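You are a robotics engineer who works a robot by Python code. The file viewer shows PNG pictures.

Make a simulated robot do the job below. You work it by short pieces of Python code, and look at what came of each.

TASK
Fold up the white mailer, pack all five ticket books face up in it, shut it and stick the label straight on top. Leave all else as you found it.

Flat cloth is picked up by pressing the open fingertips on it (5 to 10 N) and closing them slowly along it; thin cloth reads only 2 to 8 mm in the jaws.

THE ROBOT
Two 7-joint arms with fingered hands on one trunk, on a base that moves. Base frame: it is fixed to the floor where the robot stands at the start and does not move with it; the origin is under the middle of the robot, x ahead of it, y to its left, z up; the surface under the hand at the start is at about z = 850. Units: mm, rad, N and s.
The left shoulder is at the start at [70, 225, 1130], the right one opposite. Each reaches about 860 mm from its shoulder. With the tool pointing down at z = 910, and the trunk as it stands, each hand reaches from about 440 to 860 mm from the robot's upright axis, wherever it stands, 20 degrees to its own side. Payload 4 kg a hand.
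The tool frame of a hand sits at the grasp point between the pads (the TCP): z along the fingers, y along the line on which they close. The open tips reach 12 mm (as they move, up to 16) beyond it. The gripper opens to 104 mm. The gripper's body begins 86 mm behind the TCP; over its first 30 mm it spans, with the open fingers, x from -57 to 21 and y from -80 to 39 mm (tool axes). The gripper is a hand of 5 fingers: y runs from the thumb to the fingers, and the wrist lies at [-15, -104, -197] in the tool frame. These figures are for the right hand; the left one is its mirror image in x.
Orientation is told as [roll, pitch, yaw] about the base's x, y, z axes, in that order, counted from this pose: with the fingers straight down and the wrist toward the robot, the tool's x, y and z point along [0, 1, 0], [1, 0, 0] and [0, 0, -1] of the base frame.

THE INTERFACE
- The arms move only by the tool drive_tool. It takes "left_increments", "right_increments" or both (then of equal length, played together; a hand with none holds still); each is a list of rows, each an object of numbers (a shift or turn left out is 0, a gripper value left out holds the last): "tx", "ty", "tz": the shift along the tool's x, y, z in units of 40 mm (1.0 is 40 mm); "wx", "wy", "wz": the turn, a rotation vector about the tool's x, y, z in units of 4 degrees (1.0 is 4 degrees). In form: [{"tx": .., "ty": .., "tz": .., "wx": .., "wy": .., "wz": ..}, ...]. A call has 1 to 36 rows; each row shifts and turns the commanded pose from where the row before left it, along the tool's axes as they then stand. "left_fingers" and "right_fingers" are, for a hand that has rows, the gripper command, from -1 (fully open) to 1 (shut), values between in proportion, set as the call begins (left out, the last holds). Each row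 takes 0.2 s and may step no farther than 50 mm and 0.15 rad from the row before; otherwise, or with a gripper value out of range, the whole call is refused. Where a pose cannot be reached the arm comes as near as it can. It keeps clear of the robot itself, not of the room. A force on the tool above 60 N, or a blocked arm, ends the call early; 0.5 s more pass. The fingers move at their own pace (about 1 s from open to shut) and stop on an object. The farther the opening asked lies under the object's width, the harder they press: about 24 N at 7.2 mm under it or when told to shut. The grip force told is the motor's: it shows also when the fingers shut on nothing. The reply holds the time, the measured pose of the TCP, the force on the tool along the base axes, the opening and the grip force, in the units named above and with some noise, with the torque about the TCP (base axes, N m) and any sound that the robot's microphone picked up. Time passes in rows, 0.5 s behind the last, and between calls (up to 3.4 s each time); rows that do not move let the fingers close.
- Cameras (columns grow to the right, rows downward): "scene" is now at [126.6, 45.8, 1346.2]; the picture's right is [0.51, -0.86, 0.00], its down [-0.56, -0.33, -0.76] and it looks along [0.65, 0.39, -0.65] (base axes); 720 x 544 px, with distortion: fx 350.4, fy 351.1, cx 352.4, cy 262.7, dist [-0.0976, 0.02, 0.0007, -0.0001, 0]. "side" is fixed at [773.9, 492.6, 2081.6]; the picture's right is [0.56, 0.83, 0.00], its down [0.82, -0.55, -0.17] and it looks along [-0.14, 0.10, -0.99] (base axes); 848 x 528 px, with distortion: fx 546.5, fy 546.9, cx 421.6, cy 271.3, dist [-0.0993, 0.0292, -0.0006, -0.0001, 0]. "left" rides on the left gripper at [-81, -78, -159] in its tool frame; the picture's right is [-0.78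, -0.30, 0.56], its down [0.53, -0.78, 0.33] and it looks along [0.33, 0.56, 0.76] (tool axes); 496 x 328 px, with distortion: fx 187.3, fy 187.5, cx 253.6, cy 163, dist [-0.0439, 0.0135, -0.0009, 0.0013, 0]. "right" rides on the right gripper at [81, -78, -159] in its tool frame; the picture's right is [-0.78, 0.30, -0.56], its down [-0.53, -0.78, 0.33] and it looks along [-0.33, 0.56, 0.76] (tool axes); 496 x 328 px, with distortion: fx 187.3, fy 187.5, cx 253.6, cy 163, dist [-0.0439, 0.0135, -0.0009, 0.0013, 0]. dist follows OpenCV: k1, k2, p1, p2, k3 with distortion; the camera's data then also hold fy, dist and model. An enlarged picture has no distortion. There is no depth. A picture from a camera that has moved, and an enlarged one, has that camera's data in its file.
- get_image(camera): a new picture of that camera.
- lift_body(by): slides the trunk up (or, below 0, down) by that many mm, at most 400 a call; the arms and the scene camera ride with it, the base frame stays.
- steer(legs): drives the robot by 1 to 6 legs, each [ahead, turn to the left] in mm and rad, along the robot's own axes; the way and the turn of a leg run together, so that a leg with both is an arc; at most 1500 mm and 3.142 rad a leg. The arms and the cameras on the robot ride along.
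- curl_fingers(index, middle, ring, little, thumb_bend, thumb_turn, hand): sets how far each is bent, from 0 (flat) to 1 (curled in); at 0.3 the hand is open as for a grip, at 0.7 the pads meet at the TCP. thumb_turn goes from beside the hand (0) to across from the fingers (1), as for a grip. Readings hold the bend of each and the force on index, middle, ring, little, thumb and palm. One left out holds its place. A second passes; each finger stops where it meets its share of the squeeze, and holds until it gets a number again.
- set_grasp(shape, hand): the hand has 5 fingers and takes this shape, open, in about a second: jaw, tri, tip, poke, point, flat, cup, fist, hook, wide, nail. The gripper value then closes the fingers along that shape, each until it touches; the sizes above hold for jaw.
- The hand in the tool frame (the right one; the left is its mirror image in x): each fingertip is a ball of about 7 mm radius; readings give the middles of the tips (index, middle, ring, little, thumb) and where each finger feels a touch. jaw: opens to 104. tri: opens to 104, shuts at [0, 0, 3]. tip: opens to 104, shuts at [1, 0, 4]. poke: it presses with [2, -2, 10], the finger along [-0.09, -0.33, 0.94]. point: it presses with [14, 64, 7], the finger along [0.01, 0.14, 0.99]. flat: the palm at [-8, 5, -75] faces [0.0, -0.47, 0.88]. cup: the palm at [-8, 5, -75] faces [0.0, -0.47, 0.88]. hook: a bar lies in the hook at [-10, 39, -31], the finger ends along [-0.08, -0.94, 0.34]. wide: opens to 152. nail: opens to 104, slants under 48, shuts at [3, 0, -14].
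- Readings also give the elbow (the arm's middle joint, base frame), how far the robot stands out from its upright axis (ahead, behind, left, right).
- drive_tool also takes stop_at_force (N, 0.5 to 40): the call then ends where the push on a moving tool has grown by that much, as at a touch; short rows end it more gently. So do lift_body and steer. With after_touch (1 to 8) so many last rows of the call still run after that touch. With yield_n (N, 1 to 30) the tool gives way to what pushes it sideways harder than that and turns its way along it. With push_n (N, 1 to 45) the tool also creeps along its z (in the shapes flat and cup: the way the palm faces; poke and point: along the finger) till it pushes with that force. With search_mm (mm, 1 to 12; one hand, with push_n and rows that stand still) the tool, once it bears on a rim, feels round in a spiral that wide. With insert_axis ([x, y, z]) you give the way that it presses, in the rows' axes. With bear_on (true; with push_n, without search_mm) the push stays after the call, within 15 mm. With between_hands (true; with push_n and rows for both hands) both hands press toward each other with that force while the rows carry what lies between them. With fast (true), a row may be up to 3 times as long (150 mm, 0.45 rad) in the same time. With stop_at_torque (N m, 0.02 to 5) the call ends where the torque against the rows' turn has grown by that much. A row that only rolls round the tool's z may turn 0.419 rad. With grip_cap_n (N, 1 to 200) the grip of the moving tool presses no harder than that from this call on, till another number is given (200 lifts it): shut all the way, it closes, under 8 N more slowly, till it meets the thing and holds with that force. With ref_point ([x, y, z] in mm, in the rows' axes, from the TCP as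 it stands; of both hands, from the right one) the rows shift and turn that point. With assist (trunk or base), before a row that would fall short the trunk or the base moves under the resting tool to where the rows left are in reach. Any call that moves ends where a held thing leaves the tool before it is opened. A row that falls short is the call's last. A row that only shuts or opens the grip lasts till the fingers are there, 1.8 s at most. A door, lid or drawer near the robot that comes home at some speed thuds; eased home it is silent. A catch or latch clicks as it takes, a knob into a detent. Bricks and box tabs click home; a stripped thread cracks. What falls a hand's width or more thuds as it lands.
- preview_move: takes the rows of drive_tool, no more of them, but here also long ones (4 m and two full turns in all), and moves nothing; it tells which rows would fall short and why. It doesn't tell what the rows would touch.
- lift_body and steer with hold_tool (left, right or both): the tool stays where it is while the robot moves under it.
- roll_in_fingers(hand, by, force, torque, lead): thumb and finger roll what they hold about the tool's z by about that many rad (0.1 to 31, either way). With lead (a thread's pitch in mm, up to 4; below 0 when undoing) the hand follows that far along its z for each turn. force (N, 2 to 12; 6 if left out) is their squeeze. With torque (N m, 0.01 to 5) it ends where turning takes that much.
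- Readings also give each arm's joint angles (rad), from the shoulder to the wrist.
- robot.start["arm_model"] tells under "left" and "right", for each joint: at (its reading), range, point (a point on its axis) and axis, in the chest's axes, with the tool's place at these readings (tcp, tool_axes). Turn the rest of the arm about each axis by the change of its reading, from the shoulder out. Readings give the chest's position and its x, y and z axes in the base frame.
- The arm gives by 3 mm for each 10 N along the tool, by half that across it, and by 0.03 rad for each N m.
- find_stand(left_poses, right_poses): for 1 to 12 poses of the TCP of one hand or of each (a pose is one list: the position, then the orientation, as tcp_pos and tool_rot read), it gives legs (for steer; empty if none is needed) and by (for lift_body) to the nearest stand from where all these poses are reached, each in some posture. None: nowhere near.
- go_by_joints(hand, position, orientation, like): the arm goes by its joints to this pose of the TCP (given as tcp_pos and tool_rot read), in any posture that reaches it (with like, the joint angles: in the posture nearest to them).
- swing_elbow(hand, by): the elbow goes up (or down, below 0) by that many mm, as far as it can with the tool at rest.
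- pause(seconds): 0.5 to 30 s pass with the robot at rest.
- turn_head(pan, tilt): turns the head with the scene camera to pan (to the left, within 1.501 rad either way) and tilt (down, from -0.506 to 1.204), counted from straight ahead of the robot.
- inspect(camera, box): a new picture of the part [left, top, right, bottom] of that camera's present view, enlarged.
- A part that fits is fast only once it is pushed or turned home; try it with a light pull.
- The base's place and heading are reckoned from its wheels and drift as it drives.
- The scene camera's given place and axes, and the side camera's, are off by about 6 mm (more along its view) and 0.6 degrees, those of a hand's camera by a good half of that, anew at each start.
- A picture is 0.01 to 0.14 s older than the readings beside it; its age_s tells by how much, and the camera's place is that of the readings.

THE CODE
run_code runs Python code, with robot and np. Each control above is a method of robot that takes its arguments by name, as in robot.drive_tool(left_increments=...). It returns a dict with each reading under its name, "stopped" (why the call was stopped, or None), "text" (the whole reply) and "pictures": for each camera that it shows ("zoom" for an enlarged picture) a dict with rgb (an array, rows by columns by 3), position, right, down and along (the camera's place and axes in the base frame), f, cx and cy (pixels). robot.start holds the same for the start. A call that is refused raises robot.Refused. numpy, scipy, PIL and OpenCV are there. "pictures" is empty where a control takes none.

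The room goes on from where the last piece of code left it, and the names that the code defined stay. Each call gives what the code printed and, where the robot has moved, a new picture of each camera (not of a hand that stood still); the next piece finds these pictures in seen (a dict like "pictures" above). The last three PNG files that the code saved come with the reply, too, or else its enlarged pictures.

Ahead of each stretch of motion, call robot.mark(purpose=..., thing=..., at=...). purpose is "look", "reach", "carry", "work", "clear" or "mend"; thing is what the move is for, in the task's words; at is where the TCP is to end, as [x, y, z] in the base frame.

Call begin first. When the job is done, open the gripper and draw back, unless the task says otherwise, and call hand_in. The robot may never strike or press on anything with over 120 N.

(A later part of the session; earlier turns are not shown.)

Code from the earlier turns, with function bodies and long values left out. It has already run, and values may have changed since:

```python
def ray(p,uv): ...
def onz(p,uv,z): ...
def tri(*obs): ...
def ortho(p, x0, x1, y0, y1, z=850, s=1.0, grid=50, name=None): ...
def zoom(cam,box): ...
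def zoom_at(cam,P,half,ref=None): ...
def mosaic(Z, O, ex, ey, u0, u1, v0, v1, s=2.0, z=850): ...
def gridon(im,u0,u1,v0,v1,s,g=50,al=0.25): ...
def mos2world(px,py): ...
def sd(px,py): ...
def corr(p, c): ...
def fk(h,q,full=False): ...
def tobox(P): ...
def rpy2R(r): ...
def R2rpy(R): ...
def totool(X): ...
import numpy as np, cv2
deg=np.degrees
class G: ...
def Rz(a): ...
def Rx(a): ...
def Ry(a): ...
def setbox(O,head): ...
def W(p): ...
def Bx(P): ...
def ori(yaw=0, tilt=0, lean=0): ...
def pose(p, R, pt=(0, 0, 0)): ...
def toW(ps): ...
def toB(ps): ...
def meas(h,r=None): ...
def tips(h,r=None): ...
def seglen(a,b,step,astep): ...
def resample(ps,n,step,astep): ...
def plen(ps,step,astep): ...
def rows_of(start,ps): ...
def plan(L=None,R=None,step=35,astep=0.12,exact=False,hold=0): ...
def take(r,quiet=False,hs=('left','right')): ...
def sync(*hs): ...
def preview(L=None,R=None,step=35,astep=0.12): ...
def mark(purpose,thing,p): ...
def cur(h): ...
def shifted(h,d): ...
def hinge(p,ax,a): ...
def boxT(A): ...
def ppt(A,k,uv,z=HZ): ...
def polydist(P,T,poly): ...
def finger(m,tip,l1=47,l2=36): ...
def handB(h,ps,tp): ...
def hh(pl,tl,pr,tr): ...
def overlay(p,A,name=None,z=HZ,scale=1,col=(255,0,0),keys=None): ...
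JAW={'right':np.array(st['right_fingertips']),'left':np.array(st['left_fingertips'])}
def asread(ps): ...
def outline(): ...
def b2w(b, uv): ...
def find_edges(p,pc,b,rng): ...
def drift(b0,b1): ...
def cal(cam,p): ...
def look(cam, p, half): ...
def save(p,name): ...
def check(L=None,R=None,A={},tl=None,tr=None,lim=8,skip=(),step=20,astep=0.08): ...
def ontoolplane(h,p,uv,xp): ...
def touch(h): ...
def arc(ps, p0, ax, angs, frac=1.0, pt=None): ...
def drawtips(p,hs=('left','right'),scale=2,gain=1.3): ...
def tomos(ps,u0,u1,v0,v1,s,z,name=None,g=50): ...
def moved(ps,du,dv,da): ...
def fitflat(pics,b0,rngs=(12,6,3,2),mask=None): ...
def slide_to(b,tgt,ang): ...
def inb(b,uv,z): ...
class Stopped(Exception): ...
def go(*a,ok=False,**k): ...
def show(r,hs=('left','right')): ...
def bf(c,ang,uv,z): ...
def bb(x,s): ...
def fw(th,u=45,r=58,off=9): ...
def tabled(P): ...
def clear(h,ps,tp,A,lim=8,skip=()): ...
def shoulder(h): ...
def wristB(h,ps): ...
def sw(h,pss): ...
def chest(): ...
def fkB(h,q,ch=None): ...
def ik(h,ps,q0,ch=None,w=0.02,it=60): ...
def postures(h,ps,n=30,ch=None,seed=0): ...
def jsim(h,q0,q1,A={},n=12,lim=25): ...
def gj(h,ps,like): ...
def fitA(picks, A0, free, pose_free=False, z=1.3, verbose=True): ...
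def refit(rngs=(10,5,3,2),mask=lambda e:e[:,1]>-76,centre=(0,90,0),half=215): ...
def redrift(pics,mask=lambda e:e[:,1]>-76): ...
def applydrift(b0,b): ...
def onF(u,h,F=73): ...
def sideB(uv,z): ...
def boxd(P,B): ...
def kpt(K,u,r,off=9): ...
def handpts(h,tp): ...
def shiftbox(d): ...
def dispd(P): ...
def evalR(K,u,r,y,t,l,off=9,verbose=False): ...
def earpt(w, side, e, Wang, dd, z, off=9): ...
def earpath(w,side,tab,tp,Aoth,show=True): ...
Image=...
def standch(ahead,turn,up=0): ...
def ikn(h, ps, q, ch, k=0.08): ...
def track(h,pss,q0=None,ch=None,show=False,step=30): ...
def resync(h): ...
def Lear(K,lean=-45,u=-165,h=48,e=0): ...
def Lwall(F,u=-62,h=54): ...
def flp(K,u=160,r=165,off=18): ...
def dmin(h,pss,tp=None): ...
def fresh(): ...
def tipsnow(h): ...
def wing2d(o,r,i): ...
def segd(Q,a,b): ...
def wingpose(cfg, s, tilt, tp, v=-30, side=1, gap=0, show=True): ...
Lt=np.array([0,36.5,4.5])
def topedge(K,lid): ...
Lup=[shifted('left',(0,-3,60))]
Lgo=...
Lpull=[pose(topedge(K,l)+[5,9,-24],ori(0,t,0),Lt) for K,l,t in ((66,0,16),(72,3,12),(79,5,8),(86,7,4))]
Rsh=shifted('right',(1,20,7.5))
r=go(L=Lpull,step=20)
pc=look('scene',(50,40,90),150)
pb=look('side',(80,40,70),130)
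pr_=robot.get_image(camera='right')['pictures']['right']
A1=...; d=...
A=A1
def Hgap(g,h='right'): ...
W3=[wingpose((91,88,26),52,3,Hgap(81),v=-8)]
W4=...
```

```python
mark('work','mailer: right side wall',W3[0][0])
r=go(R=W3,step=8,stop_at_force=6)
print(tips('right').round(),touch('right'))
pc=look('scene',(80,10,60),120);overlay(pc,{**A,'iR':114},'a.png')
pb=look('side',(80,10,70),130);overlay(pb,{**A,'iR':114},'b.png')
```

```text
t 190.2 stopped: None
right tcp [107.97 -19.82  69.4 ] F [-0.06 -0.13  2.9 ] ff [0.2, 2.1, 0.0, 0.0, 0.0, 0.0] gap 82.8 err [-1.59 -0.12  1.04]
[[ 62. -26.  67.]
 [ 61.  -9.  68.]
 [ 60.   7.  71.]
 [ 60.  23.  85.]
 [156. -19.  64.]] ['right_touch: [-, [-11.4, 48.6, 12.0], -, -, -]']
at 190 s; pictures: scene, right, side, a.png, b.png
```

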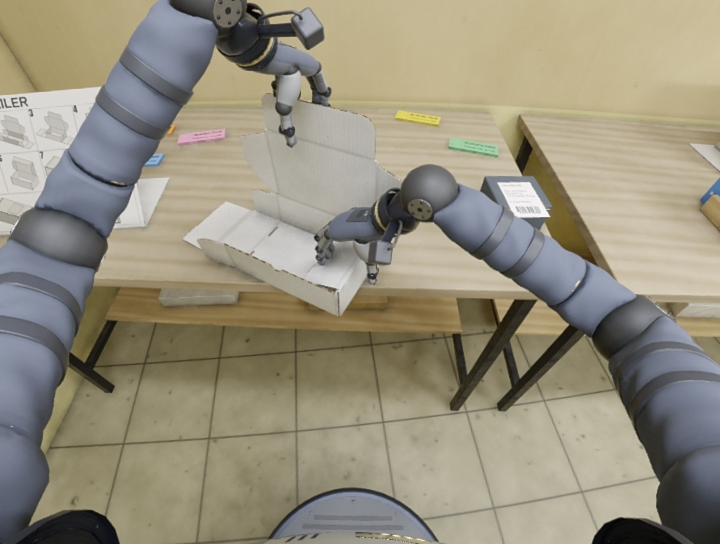

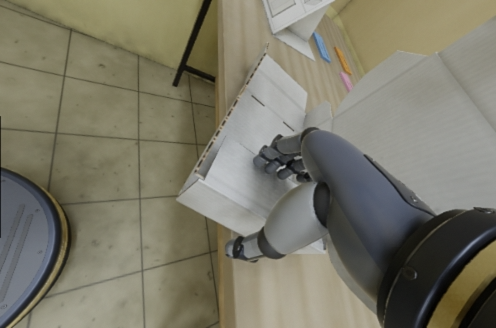

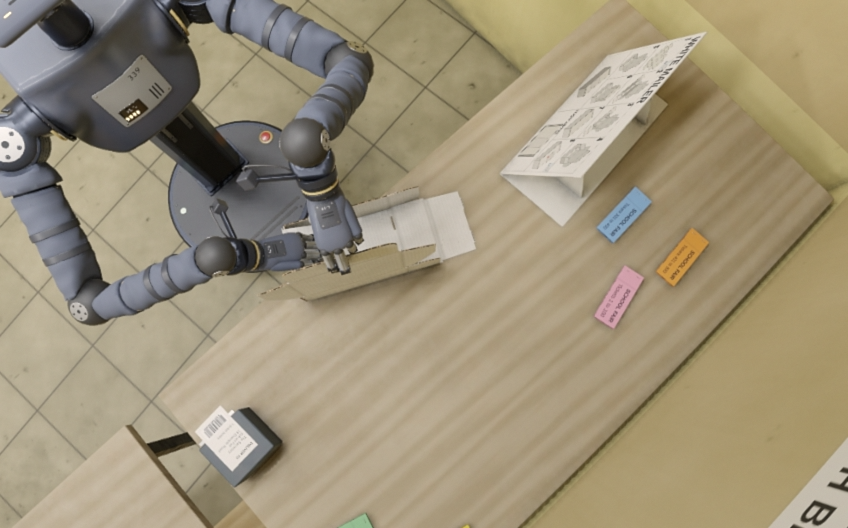

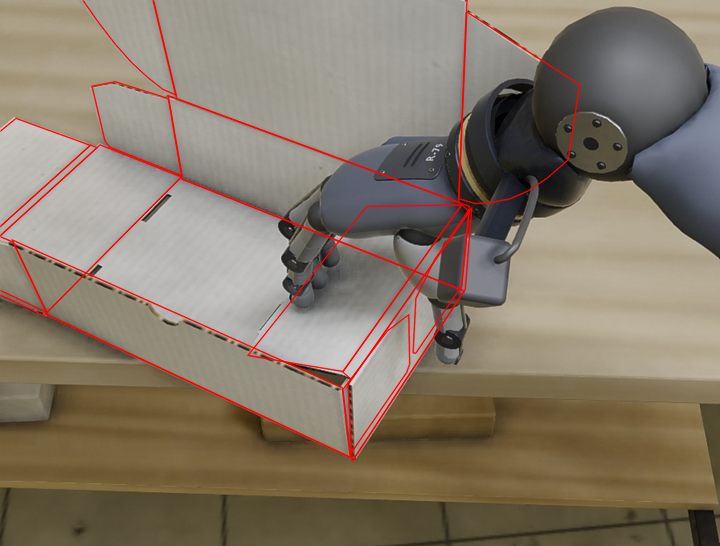

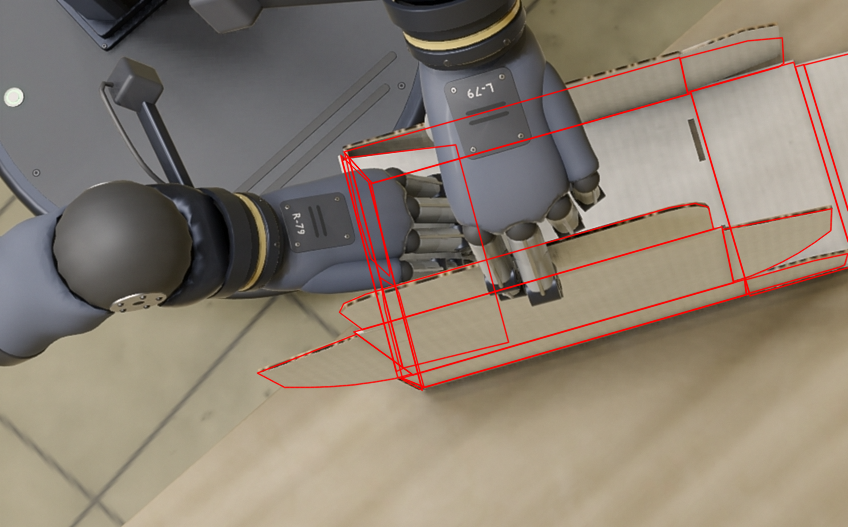

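```python
mark('work','mailer: right side wall',W4[-1][0])
for ps,g in zip(W4,(50,36,21)):
    r=go(R=[ps],rf=1-2*g/152,step=7)
    print(tips('right').round()[[0,1,4]].tolist(),touch('right'))
    if np.linalg.norm(r['right_ft_force'])>9: break
pc=look('scene',(80,10,50),120);overlay(pc,{**A,'iR':165},'a.png')
pl=cal('left',robot.get_image(camera='left')['pictures']['left']);overlay(pl,{**A,'iR':165},'c.png',scale=2)
```

```text
t 191.3 stopped: None
right tcp [100.6  -17.46  56.4 ] F [ 0.69 -0.2   1.7 ] ff [0.9, 1.0, 0.0, 0.0, 0.8, 0.1] gap 55.7 err [-0.63  1.24 -1.05]
[[68.0, -24.0, 51.0], [65.0, -7.0, 52.0], [137.0, -17.0, 54.0]] ['right_touch: [[6.3, 29.8, 8.5], [-15.4, 34.7, 11.7], -, -, [0.5, -28.0, 3.2]]']
t 192.2 stopped: None
right tcp [105.18 -17.98  45.9 ] F [-0.16 -0.16  2.6 ] ff [1.3, 1.0, 0.2, 0.0, 3.2, 0.0] gap 41.9 err [-0.39  0.72  0.05]
[[80.0, -24.0, 42.0], [77.0, -7.0, 41.0], [135.0, -19.0, 43.0]] ['right_touch: [[5.9, 21.7, 7.4], [-14.5, 24.9, 10.9], -, -, [-0.7, -24.1, 3.1]]']
t 193.3 stopped: None
right tcp [110.9  -18.46  39.5 ] F [0.82 0.05 2.7 ] ff [3.9, 1.9, 0.0, 0.0, 6.5, 0.0] gap 26.4 err [0.37 0.24 0.37]
[[94.0, -24.0, 36.0], [93.0, -8.0, 37.0], [128.0, -18.0, 38.0]] ['right_touch: [[6.3, 12.6, 5.7], [-11.4, 13.2, 5.0], -, -, [0.0, -11.5, 1.7]]']
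at 193 s; pictures: scene, right, side, a.png, c.png
```

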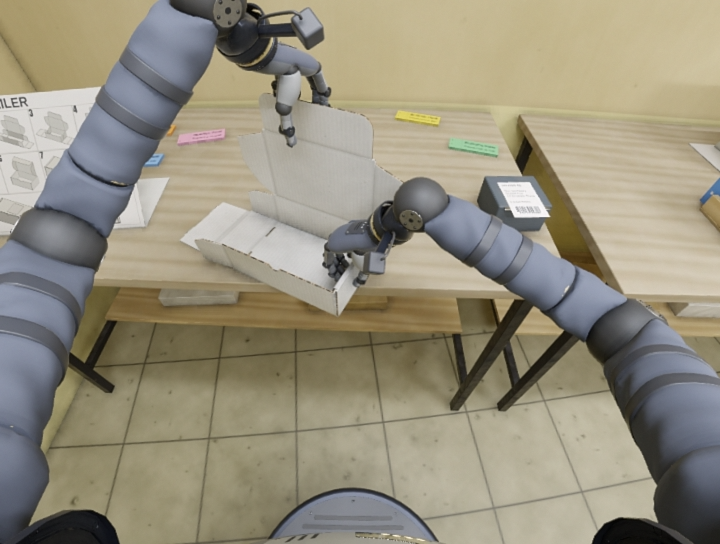

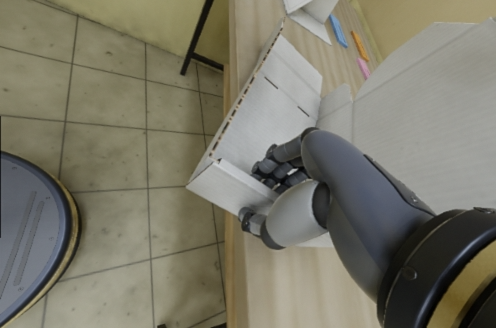

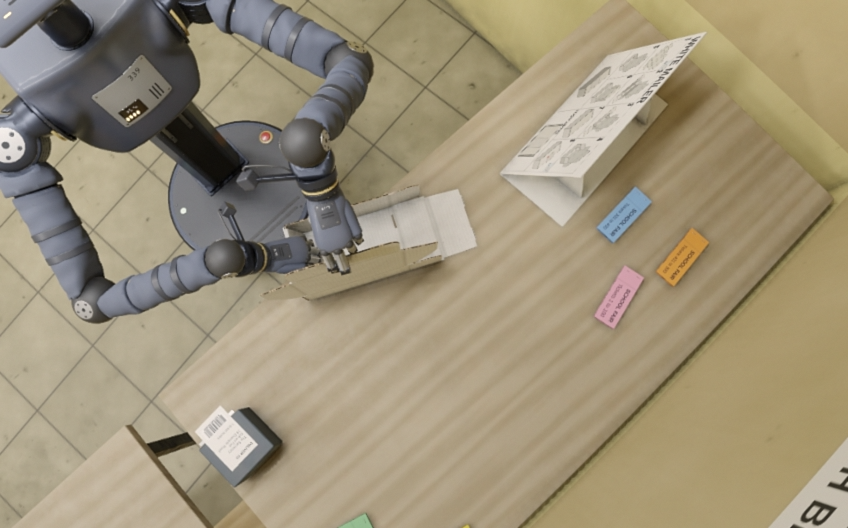

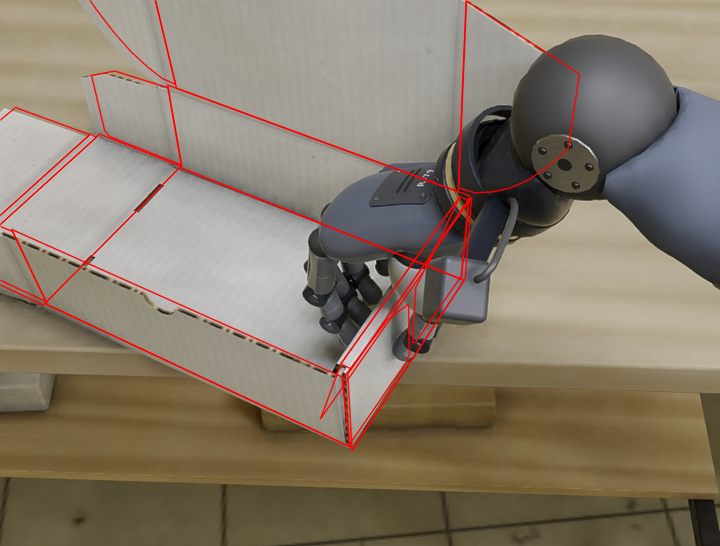

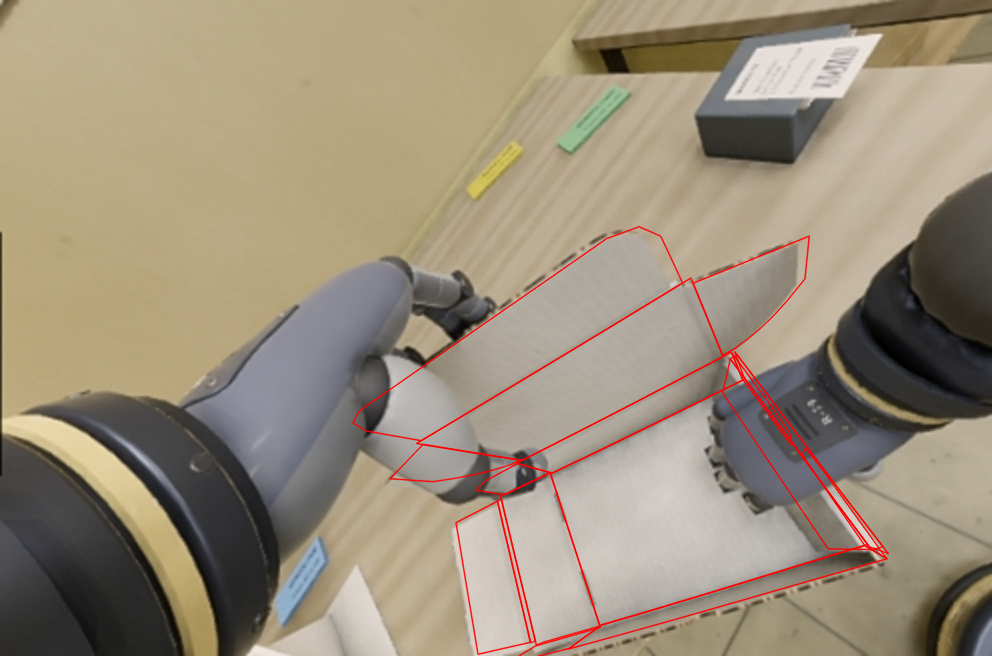

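```python
tg=shifted('right',(4.5,0,-1))
mark('work','mailer: right side wall',tg[0])
r=go(R=[tg],rf=1,step=2,hold=3)
print(r['text'][-1500:] if False else [l for l in r['text'].split('\n') if 'sound' in l or 'click' in l or 'hear' in l])
print(tips('right').round().tolist(),touch('right'))
pc=look('scene',(80,10,50),120);overlay(pc,{**A,'iR':180},'a.png')
pl=cal('left',robot.inspect(camera='left',box=[320,160,480,300])['pictures']['zoom']);save(pl,'c.png')
```

```text
t 194.8 stopped: None
right tcp [113.49 -18.99  39.9 ] F [-1.93 -0.2   4.6 ] ff [12.5, 7.1, 1.3, 0.1, 19.2, 0.0] gap 19.3 err [-1.55 -0.29  1.77]
[]
[[98.0, -26.0, 36.0], [98.0, -9.0, 36.0], [97.0, 7.0, 39.0], [100.0, 24.0, 51.0], [130.0, -19.0, 38.0]] ['right_touch: [[6.5, 11.4, 4.4], [-10.7, 12.7, 6.2], [-26.8, 10.9, 0.8], -, [-0.8, -11.1, 1.6]]']
at 195 s; pictures: scene, right, side, a.png, c.png
```

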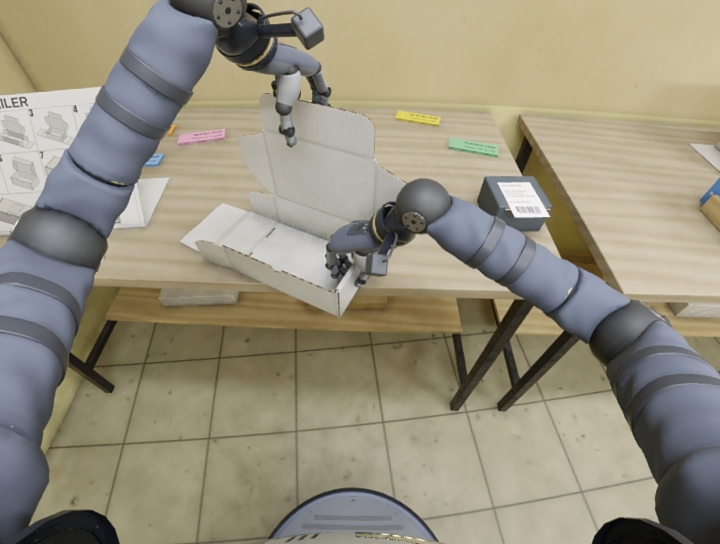

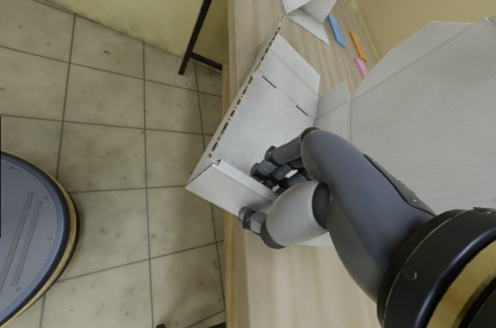

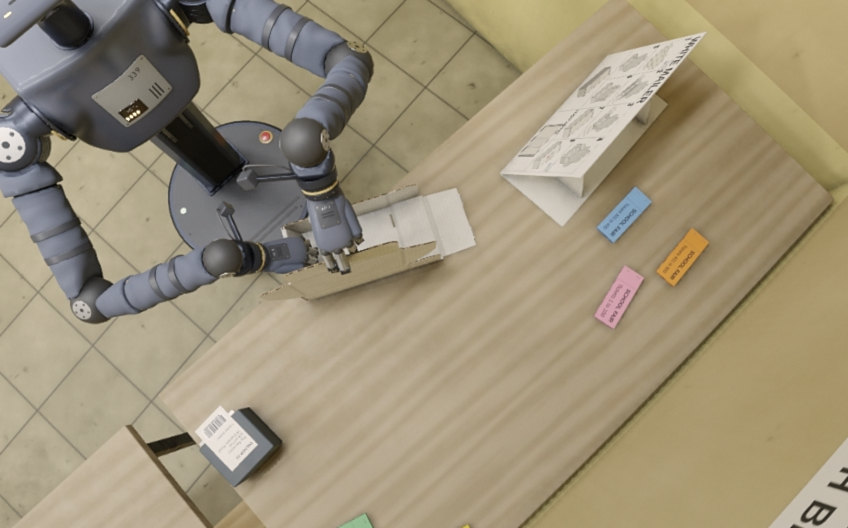

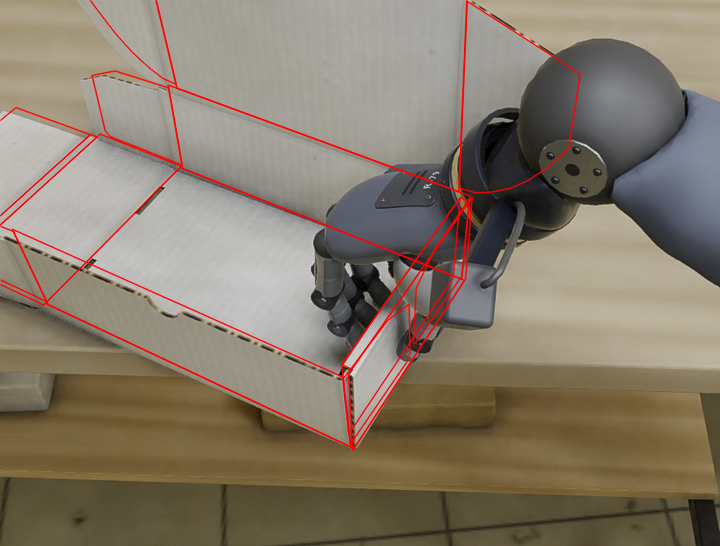

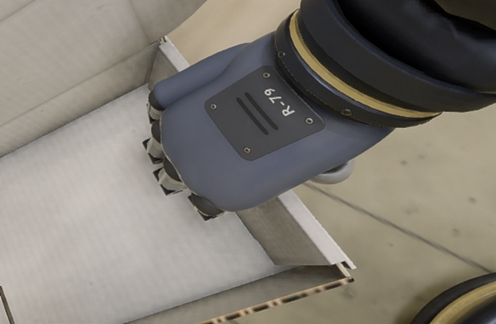

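```python
print(G.r['text'])
pl=cal('left',robot.inspect(camera='left',box=[380,230,455,290])['pictures']['zoom']);save(pl,'a.png')
pr_=cal('right',robot.inspect(camera='right',box=[175,130,295,230])['pictures']['zoom']);save(pr_,'b.png')
pc=look('scene',(112,-55,60),45);save(pc,'c.png')
```

```text
time: 194.8
left_tcp_pos: [519.6, 473.7, 1127.9]
left_tool_rot: [-0.003, -0.063, -0.305]
left_ft_force: [-0.7, -0.1, -0.1]
left_mean force: [0.12, 0.09, -0.16]
left_moment: [-0.02, -0.02, 0.0]
left_finger_gap: 59.1
left_gripper_force: 0.0
left_shape: tri
left_bend: [0.47, 0.47, 0.95, 0.96, 0.48, 0.99]
left_finger forces: [0.1, 0.1, 0.1, 0.1, 0.0, 0.0]
left_fingertips: [[-9.3, 36.9, 3.9], [9.1, 37.2, 4.1], [24.7, -6.7, -54.7], [35.9, -7.6, -61.3], [-0.6, -38.2, 2.4]]
left_joint angles: [1.356, 0.382, -0.763, 1.555, 0.97, -1.632, 0.387]
left_elbow: [236.3, 684.3, 1120.0]
right_tcp_pos: [424.3, 388.0, 889.9]
right_tool_rot: [0.003, 0.011, 1.261]
right_ft_force: [0.4, 1.9, 4.6]
right_mean force: [0.46, 1.39, 3.79]
right_moment: [0.1, -0.01, 0.05]
right_finger_gap: 19.3
right_gripper_force: 23.9
right_shape: wide
right_bend: [0.64, 0.63, 0.64, 0.67, 0.62, 1.0]
right_finger forces: [12.5, 7.1, 1.3, 0.1, 19.2, 0.0]
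right_fingertips: [[6.9, 15.4, 3.8], [-10.5, 15.9, 3.7], [-26.3, 16.1, 0.5], [-42.9, 13.7, -11.8], [-0.2, -16.3, 2.0]]
right_touch: [[6.5, 11.4, 4.4], [-10.7, 12.7, 6.2], [-26.8, 10.9, 0.8], -, [-0.8, -11.1, 1.6]]
right_joint angles: [0.983, 0.435, -1.07, 1.747, 1.066, -1.222, 0.014]
right_elbow: [303.8, 4.7, 1006.6]
right joints allow a turn about the tool's z of: [2.967, -2.443]
trunk travel left (down, up): [-667.0, 273.0]
robot x, y, heading: [-81.3, 293.1, 0.169]
stands out: [689.0, 270.0, 414.0, 422.0]
chest position: [-81.4, 292.0, 1173.4]
chest axes: [[0.9857, 0.1685, 0.0002], [-0.1685, 0.9857, -0.0003], [-0.0003, 0.0003, 1.0]]
head pan, tilt: [0.002, 0.852]
at 195 s; pictures: a.png, b.png, c.png
```

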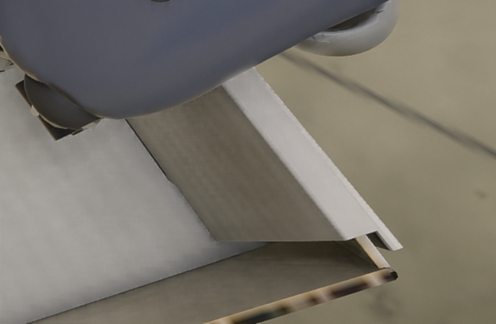

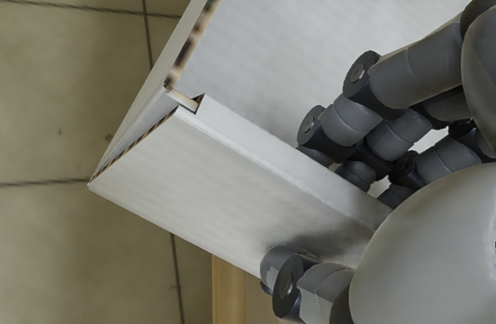

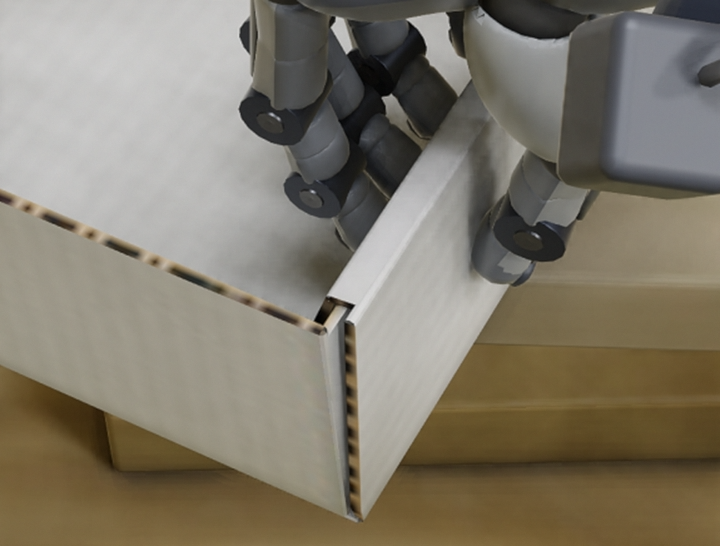

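```python
def sounds(r): return [l for l in r['text'].split('\n') if any(w in l.lower() for w in ('sound','click','hear','thud','crack'))]
resync('right');ps0=cur('right');tc=np.array([0,-11,1.6]);q=ps0[0]+ps0[1]@tc
path=[pose(q+[1.0*k,0,0.4*k],ori(90,2.5*k,0),tc) for k in (1,2,3,4)]
mark('work','mailer: right side wall',path[-1][0])
r=go(R=path,step=3,astep=0.03,hold=2)
print(sounds(r),r['right_fingertips'],touch('right'),r['right_moment'])
pc=look('scene',(20,0,50),170);overlay(pc,{**A,'iR':180},'a.png')
```

```text
right aim - reading [ 2.1  0.1 -1.5]
t 197.4 stopped: None
right tcp [119.51 -20.1   41.6 ] F [-0.19 -0.38  0.  ] ff [10.7, 5.6, 0.0, 1.8, 18.0, 0.0] gap 9.8 err [-0.58 -1.24 -0.39]
[] [[6.0, 10.0, 3.2], [-12.3, 9.5, 2.7], [-27.1, 11.8, -1.6], [-42.6, 10.3, -13.4], [0.8, -8.5, 0.9]] ['right_touch: [[7.4, 6.2, 3.1], [-12.4, 5.4, 2.4], -, [-41.7, 6.6, -13.6], [0.9, -4.5, 3.0]]'] [-0.05, 0.03, 0.03]
at 197 s; pictures: scene, right, side, a.png
```

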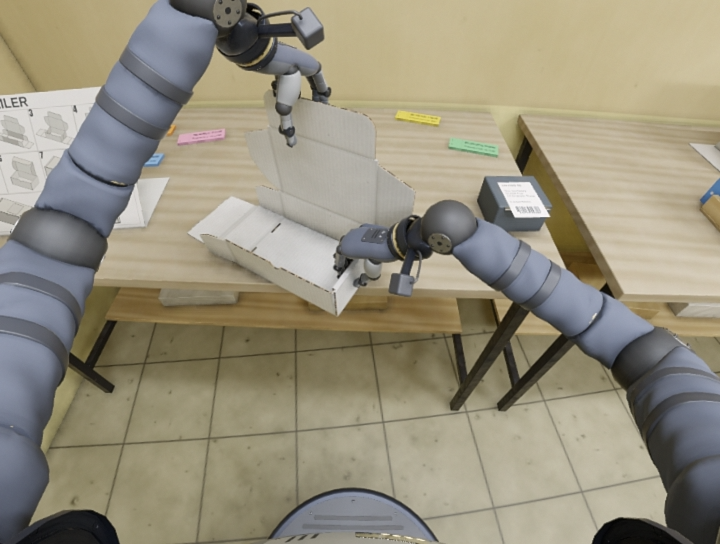

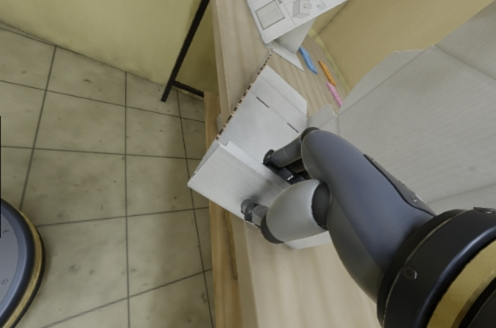

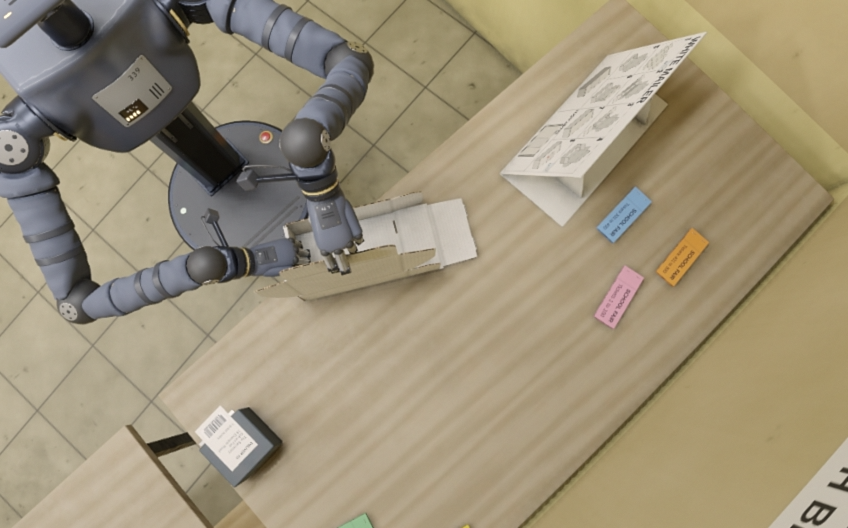

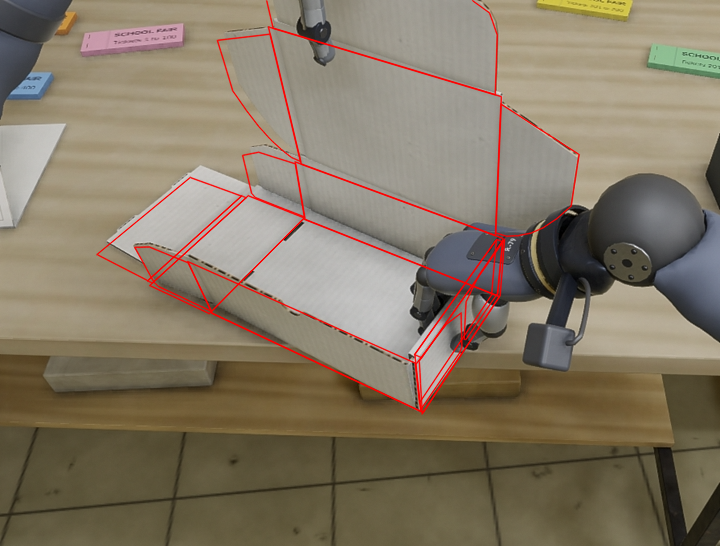

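```python
ps0=cur('right');tc=np.array([0,-4.5,3]);q=ps0[0]+ps0[1]@tc
path=[pose(q+[0,0,-0.45*k],ori(90,10-3*k,0),tc) for k in (1,2,3,4,5,6)]
mark('work','mailer: right side wall',path[-1][0])
r=go(R=path,step=3,astep=0.05,hold=2)
print(sounds(r),r['right_fingertips'],touch('right'),r['right_moment'])
pc=look('scene',(20,0,50),170);overlay(pc,{**A,'iR':180},'a.png')
pl=cal('left',robot.inspect(camera='left',box=[340,170,460,290])['pictures']['zoom']);save(pl,'b.png')
pr_=cal('right',robot.inspect(camera='right',box=[175,130,295,230])['pictures']['zoom']);save(pr_,'c.png')
```

```text
t 199.7 stopped: None
right tcp [118.89 -19.15  40.5 ] F [ 1.12 -1.85  3.3 ] ff [10.0, 8.0, 0.0, 1.6, 20.5, 0.1] gap 5.6 err [-0.24 -0.28  2.6 ]
[] [[7.8, 7.5, 2.5], [-10.8, 7.8, 3.2], [-27.1, 11.8, -1.6], [-43.2, 8.3, -12.9], [-0.8, -12.6, 2.3]] ['right_touch: [[6.8, 2.4, 4.4], [-10.4, 3.2, 3.6], -, [-42.8, 2.7, -12.2], [-0.8, -7.1, 1.7]]'] [0.01, 0.0, 0.04]
at 200 s; pictures: scene, right, side, a.png, b.png, c.png
```

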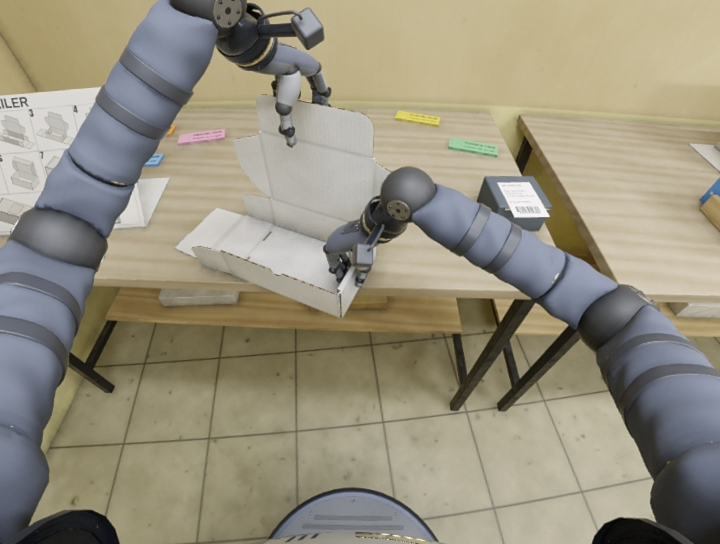

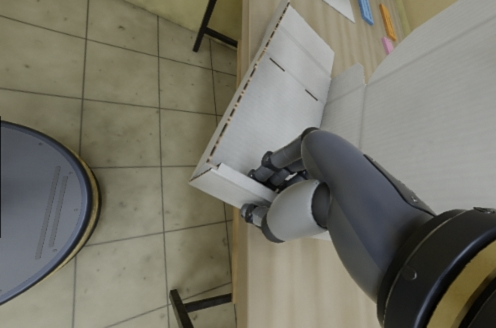

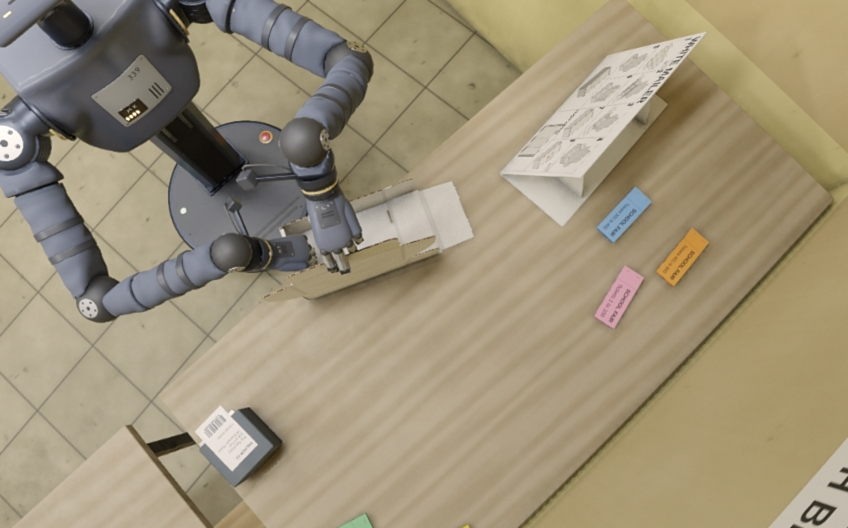

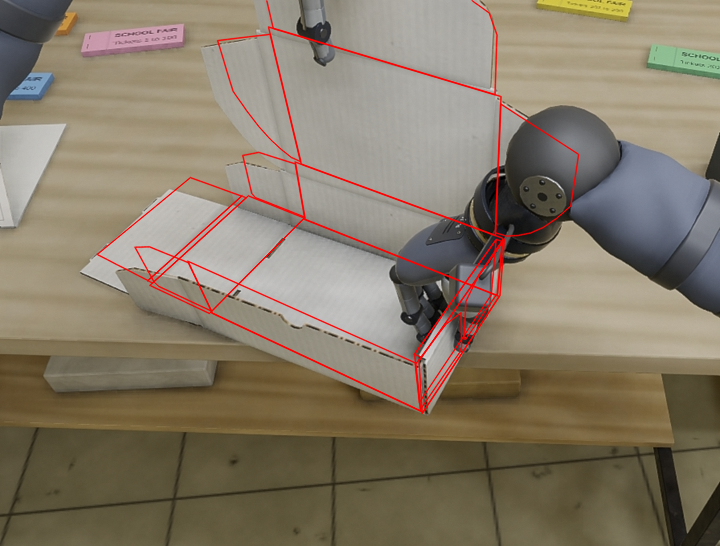

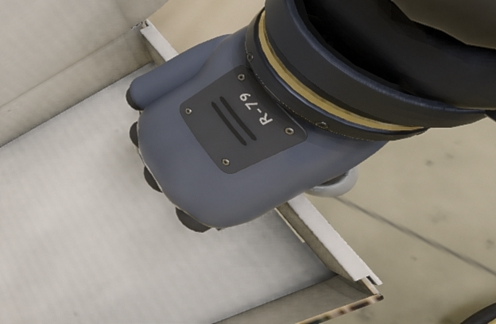

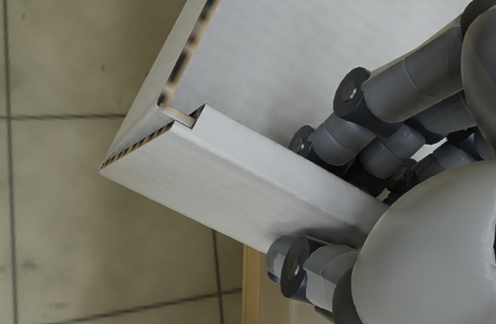

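```python
print([k for k in G.r.keys()])
pl=cal('left',robot.inspect(camera='left',box=[390,238,435,272])['pictures']['zoom']);save(pl,'a.png')
pb=look('side',(-235,0,2),75);save(pb,'b.png')
pc=look('scene',(-114,20,2),45);save(pc,'c.png')
```

```text
['stopped', 'text', 'time', 'left_tcp_pos', 'left_tool_rot', 'left_ft_force', 'left_mean force', 'left_moment', 'left_finger_gap', 'left_gripper_force', 'left_shape', 'left_bend', 'left_finger forces', 'left_fingertips', 'left_joint angles', 'left_elbow', 'right_tcp_pos', 'right_tool_rot', 'right_ft_force', 'right_mean force', 'right_moment', 'right_finger_gap', 'right_gripper_force', 'right_shape', 'right_bend', 'right_finger forces', 'right_fingertips', 'right_touch', 'right_joint angles', 'right_elbow', "right joints allow a turn about the tool's z of", 'trunk travel left (down, up)', 'robot x, y, heading', 'stands out', 'chest position', 'chest axes', 'head pan, tilt', 'pictures']
at 200 s; pictures: a.png, b.png, c.png
```

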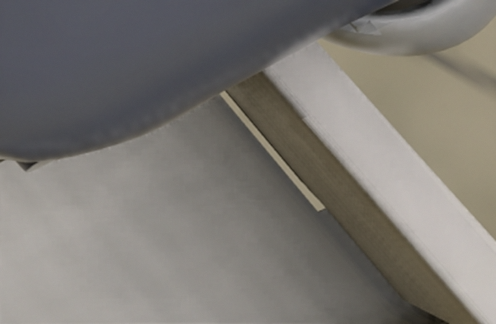

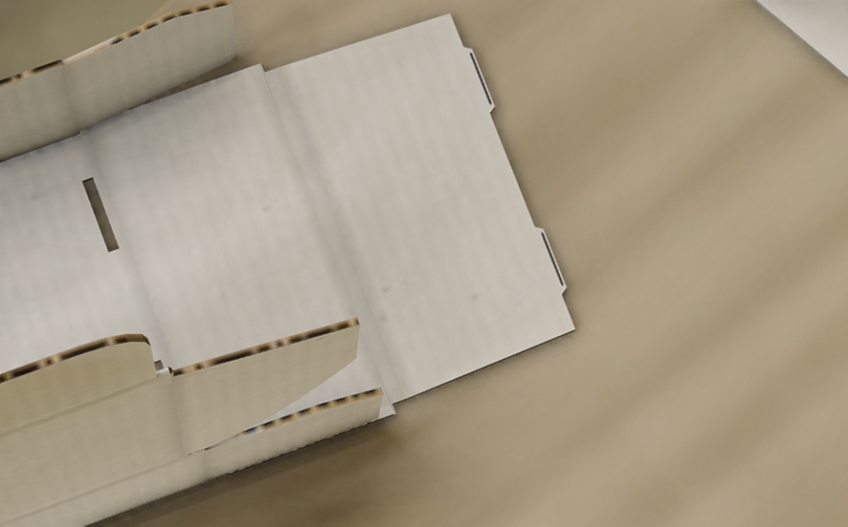

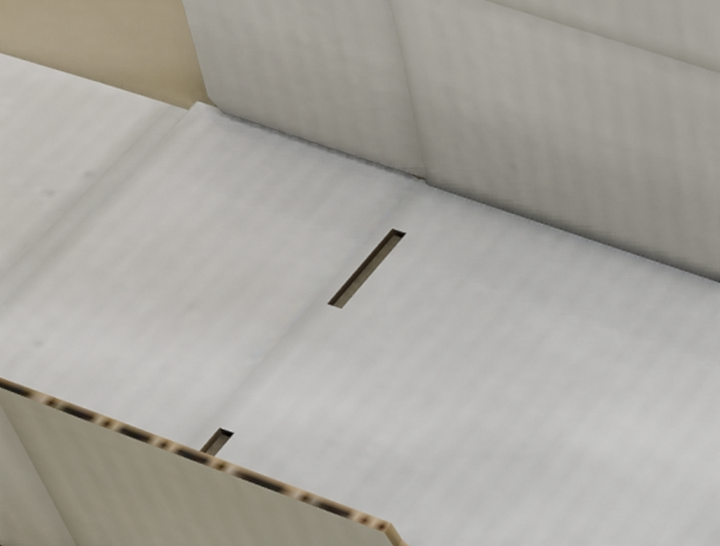

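```python
pb=look('side',(-40,0,30),210);pc=look('scene',(-30,0,50),200)
save(pb,'b.png');save(pc,'a.png')
```

```text
at 200 s; pictures: b.png, a.png
```

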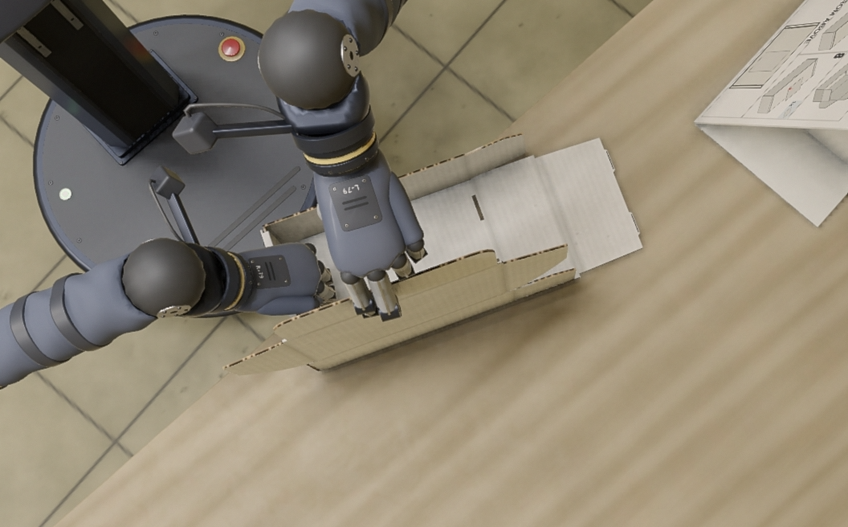

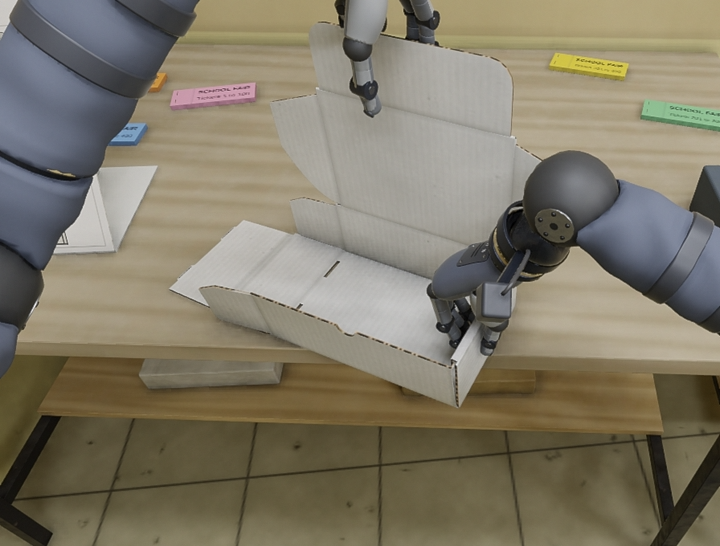

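```python
A1,d=fitA([(pb,'iL',(-279.8,-72),(600,139)),(pb,'iL',(-279.8,72),(642,248)),(pb,'base',(-114.6,-41),(478,207)),(pb,'K',(118.3,77),(322,370)),(pb,'flR',(177.7,275.5),(223,368)),(pb,'F',(118.3,-154),(264,225)),(pc,'base',(-114.6,41),(332,269)),(pc,'F',(118.3,-77),(458,406)),(pc,'F',(118.3,-154),(453,366)),(pc,'iL',(-279.8,72),(243,220)),(pc,'iL',(-279.8,-72),(169,290)),(pc,'KeL',(-191,136.7),(290,201)),(pc,'flL',(-177.7,275.5),(271,101))],{**A,'iR':180,'oR':90},['K','lid','F'],pose_free=True)
shiftbox(d);A=A1;overlay(pc,A,'a.png')
resync('right');ps0=cur('right');print(ps0[0],G.O,G.head)
ea,eb=G.edge[:,:2];et=(ea-eb)/np.linalg.norm(ea-eb);en=np.array([et[1],-et[0]]);ehead=deg(np.arctan2(en[1],en[0]))
rob=np.array(G.r['robot x, y, heading'][:2]);foot=eb+et*((rob-eb)@et)
print('edge heading',ehead,'box along',(G.O[:2]-foot)@et,'in',(G.O[:2]-foot)@en)
def boxpose(al,inn,ask): return np.r_[foot+al*et+inn*en,850.],ehead+ask
def carried(ps,O2,h2,dz=0):
    # the box-frame pose ps, after the box has gone to (O2,h2), told in the present box frame
    q=Bx(O2);return moved((ps[0]+[0,0,dz],ps[1]),q[0],q[1],h2-G.head)
al0,in0,as0=(G.O[:2]-foot)@et,(G.O[:2]-foot)@en,G.head-ehead
tgt=(-85,56,28)
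Rc=[shifted('right',(0,0,7))]+[carried(ps0,*boxpose(al0+(tgt[0]-al0)*t,in0+(tgt[1]-in0)*t+25*np.sin(np.pi*t),as0+(tgt[2]-as0)*t),dz=7 if t<1 else 4) for t in np.linspace(0,1,7)[1:]]
print(dmin('right',Rc),sw('right',Rc));preview(R=Rc)
O2,h2=boxpose(*tgt);print(O2,h2)
```

```text
{'K': 88.2, 'lid': 1.4, 'F': 86.0} pose [-0.3 -8.9  4. ] res mm [1.2 1.2 1.7 0.9 1.6 2.8 0.9 2.1 2.1 1.6 0.7 1.4 1.8]
right aim - reading [-0.1 -0.1 -2.7]
[118.1  -18.54  37.76] [468.69 493.26 850.  ] -13.830053668998321
edge heading 8.514854079637386 box along 116.52029159862566 in 44.933364016761644
44 [454, 479, 509, 537, 562, 582, 599]
8 rows: every row is in reach
right fingertips at the last pose, as now bent (base frame): [[555.0, 191.0, 888.0], [569.0, 201.0, 888.0], [581.0, 214.0, 891.0], [596.0, 221.0, 903.0], [572.0, 180.0, 891.0]]
[509.47 295.6  850.  ] 36.51485407963739
at 200 s; pictures: scene, side, a.png
```

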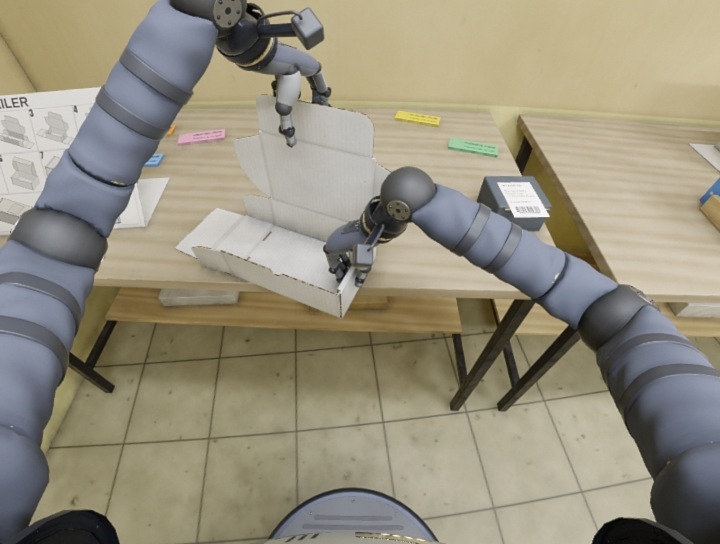

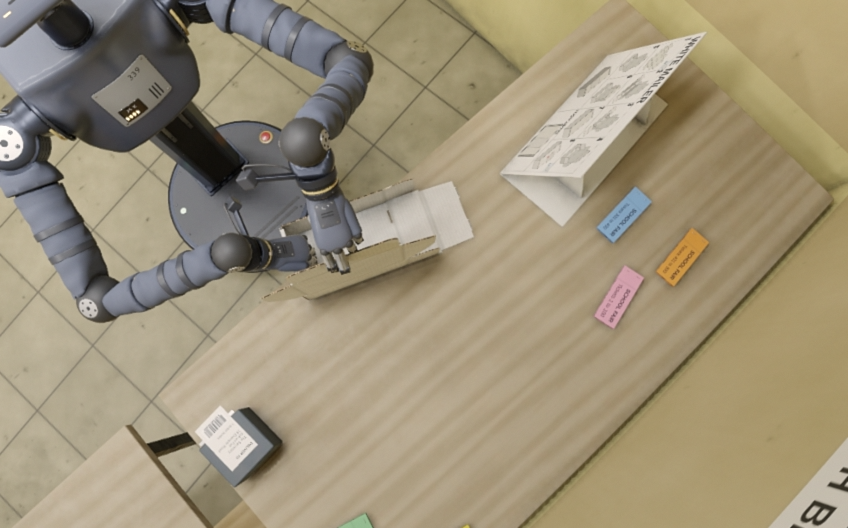

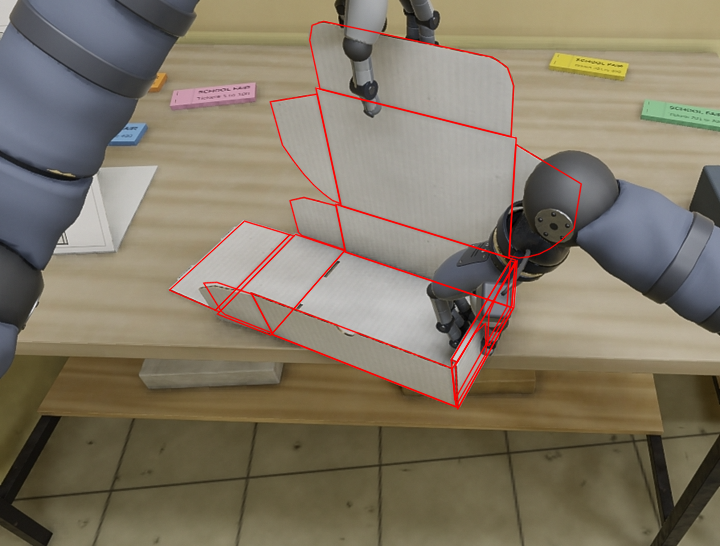

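```python
resync('left')
Lo_=[shifted('left',(0,14,18)),shifted('left',(-8,10,66))]
mark('clear','mailer: lid',Lo_[-1][0])
r=go(L=Lo_,step=20)
mark('carry','mailer',Rc[-1][0])
r=go(R=Rc,step=22,astep=0.075)
print(sounds(r),r['right_fingertips'])
setbox(O2,h2)
pb=look('side',(-40,0,30),210);pc=look('scene',(-30,0,80),230)
overlay(pb,A,'b.png');overlay(pc,A,'a.png')
```

```text
left aim - reading [0.5 1.1 0.6]
t 201.4 stopped: None
left tcp [ -0.03  64.79 343.8 ] F [ 0.05 -0.61  0.  ] ff [0.0, 0.1, 0.1, 0.1, 0.0, 0.0] gap 59.1 err [0.97 0.77 0.73]
t 204.5 stopped: None
right tcp [273.29 166.47  42.1 ] F [-0.51  0.8   0.8 ] ff [13.4, 5.1, 0.0, 0.0, 18.5, 0.0] gap 4.4 err [1.47 0.52 0.34]
[] [[7.5, 7.8, 4.0], [-10.1, 5.5, 2.6], [-27.1, 11.8, -1.6], [-43.1, 5.2, -11.9], [1.5, -10.7, 0.9]]
at 204 s; pictures: scene, right, left, side, b.png, a.png
```

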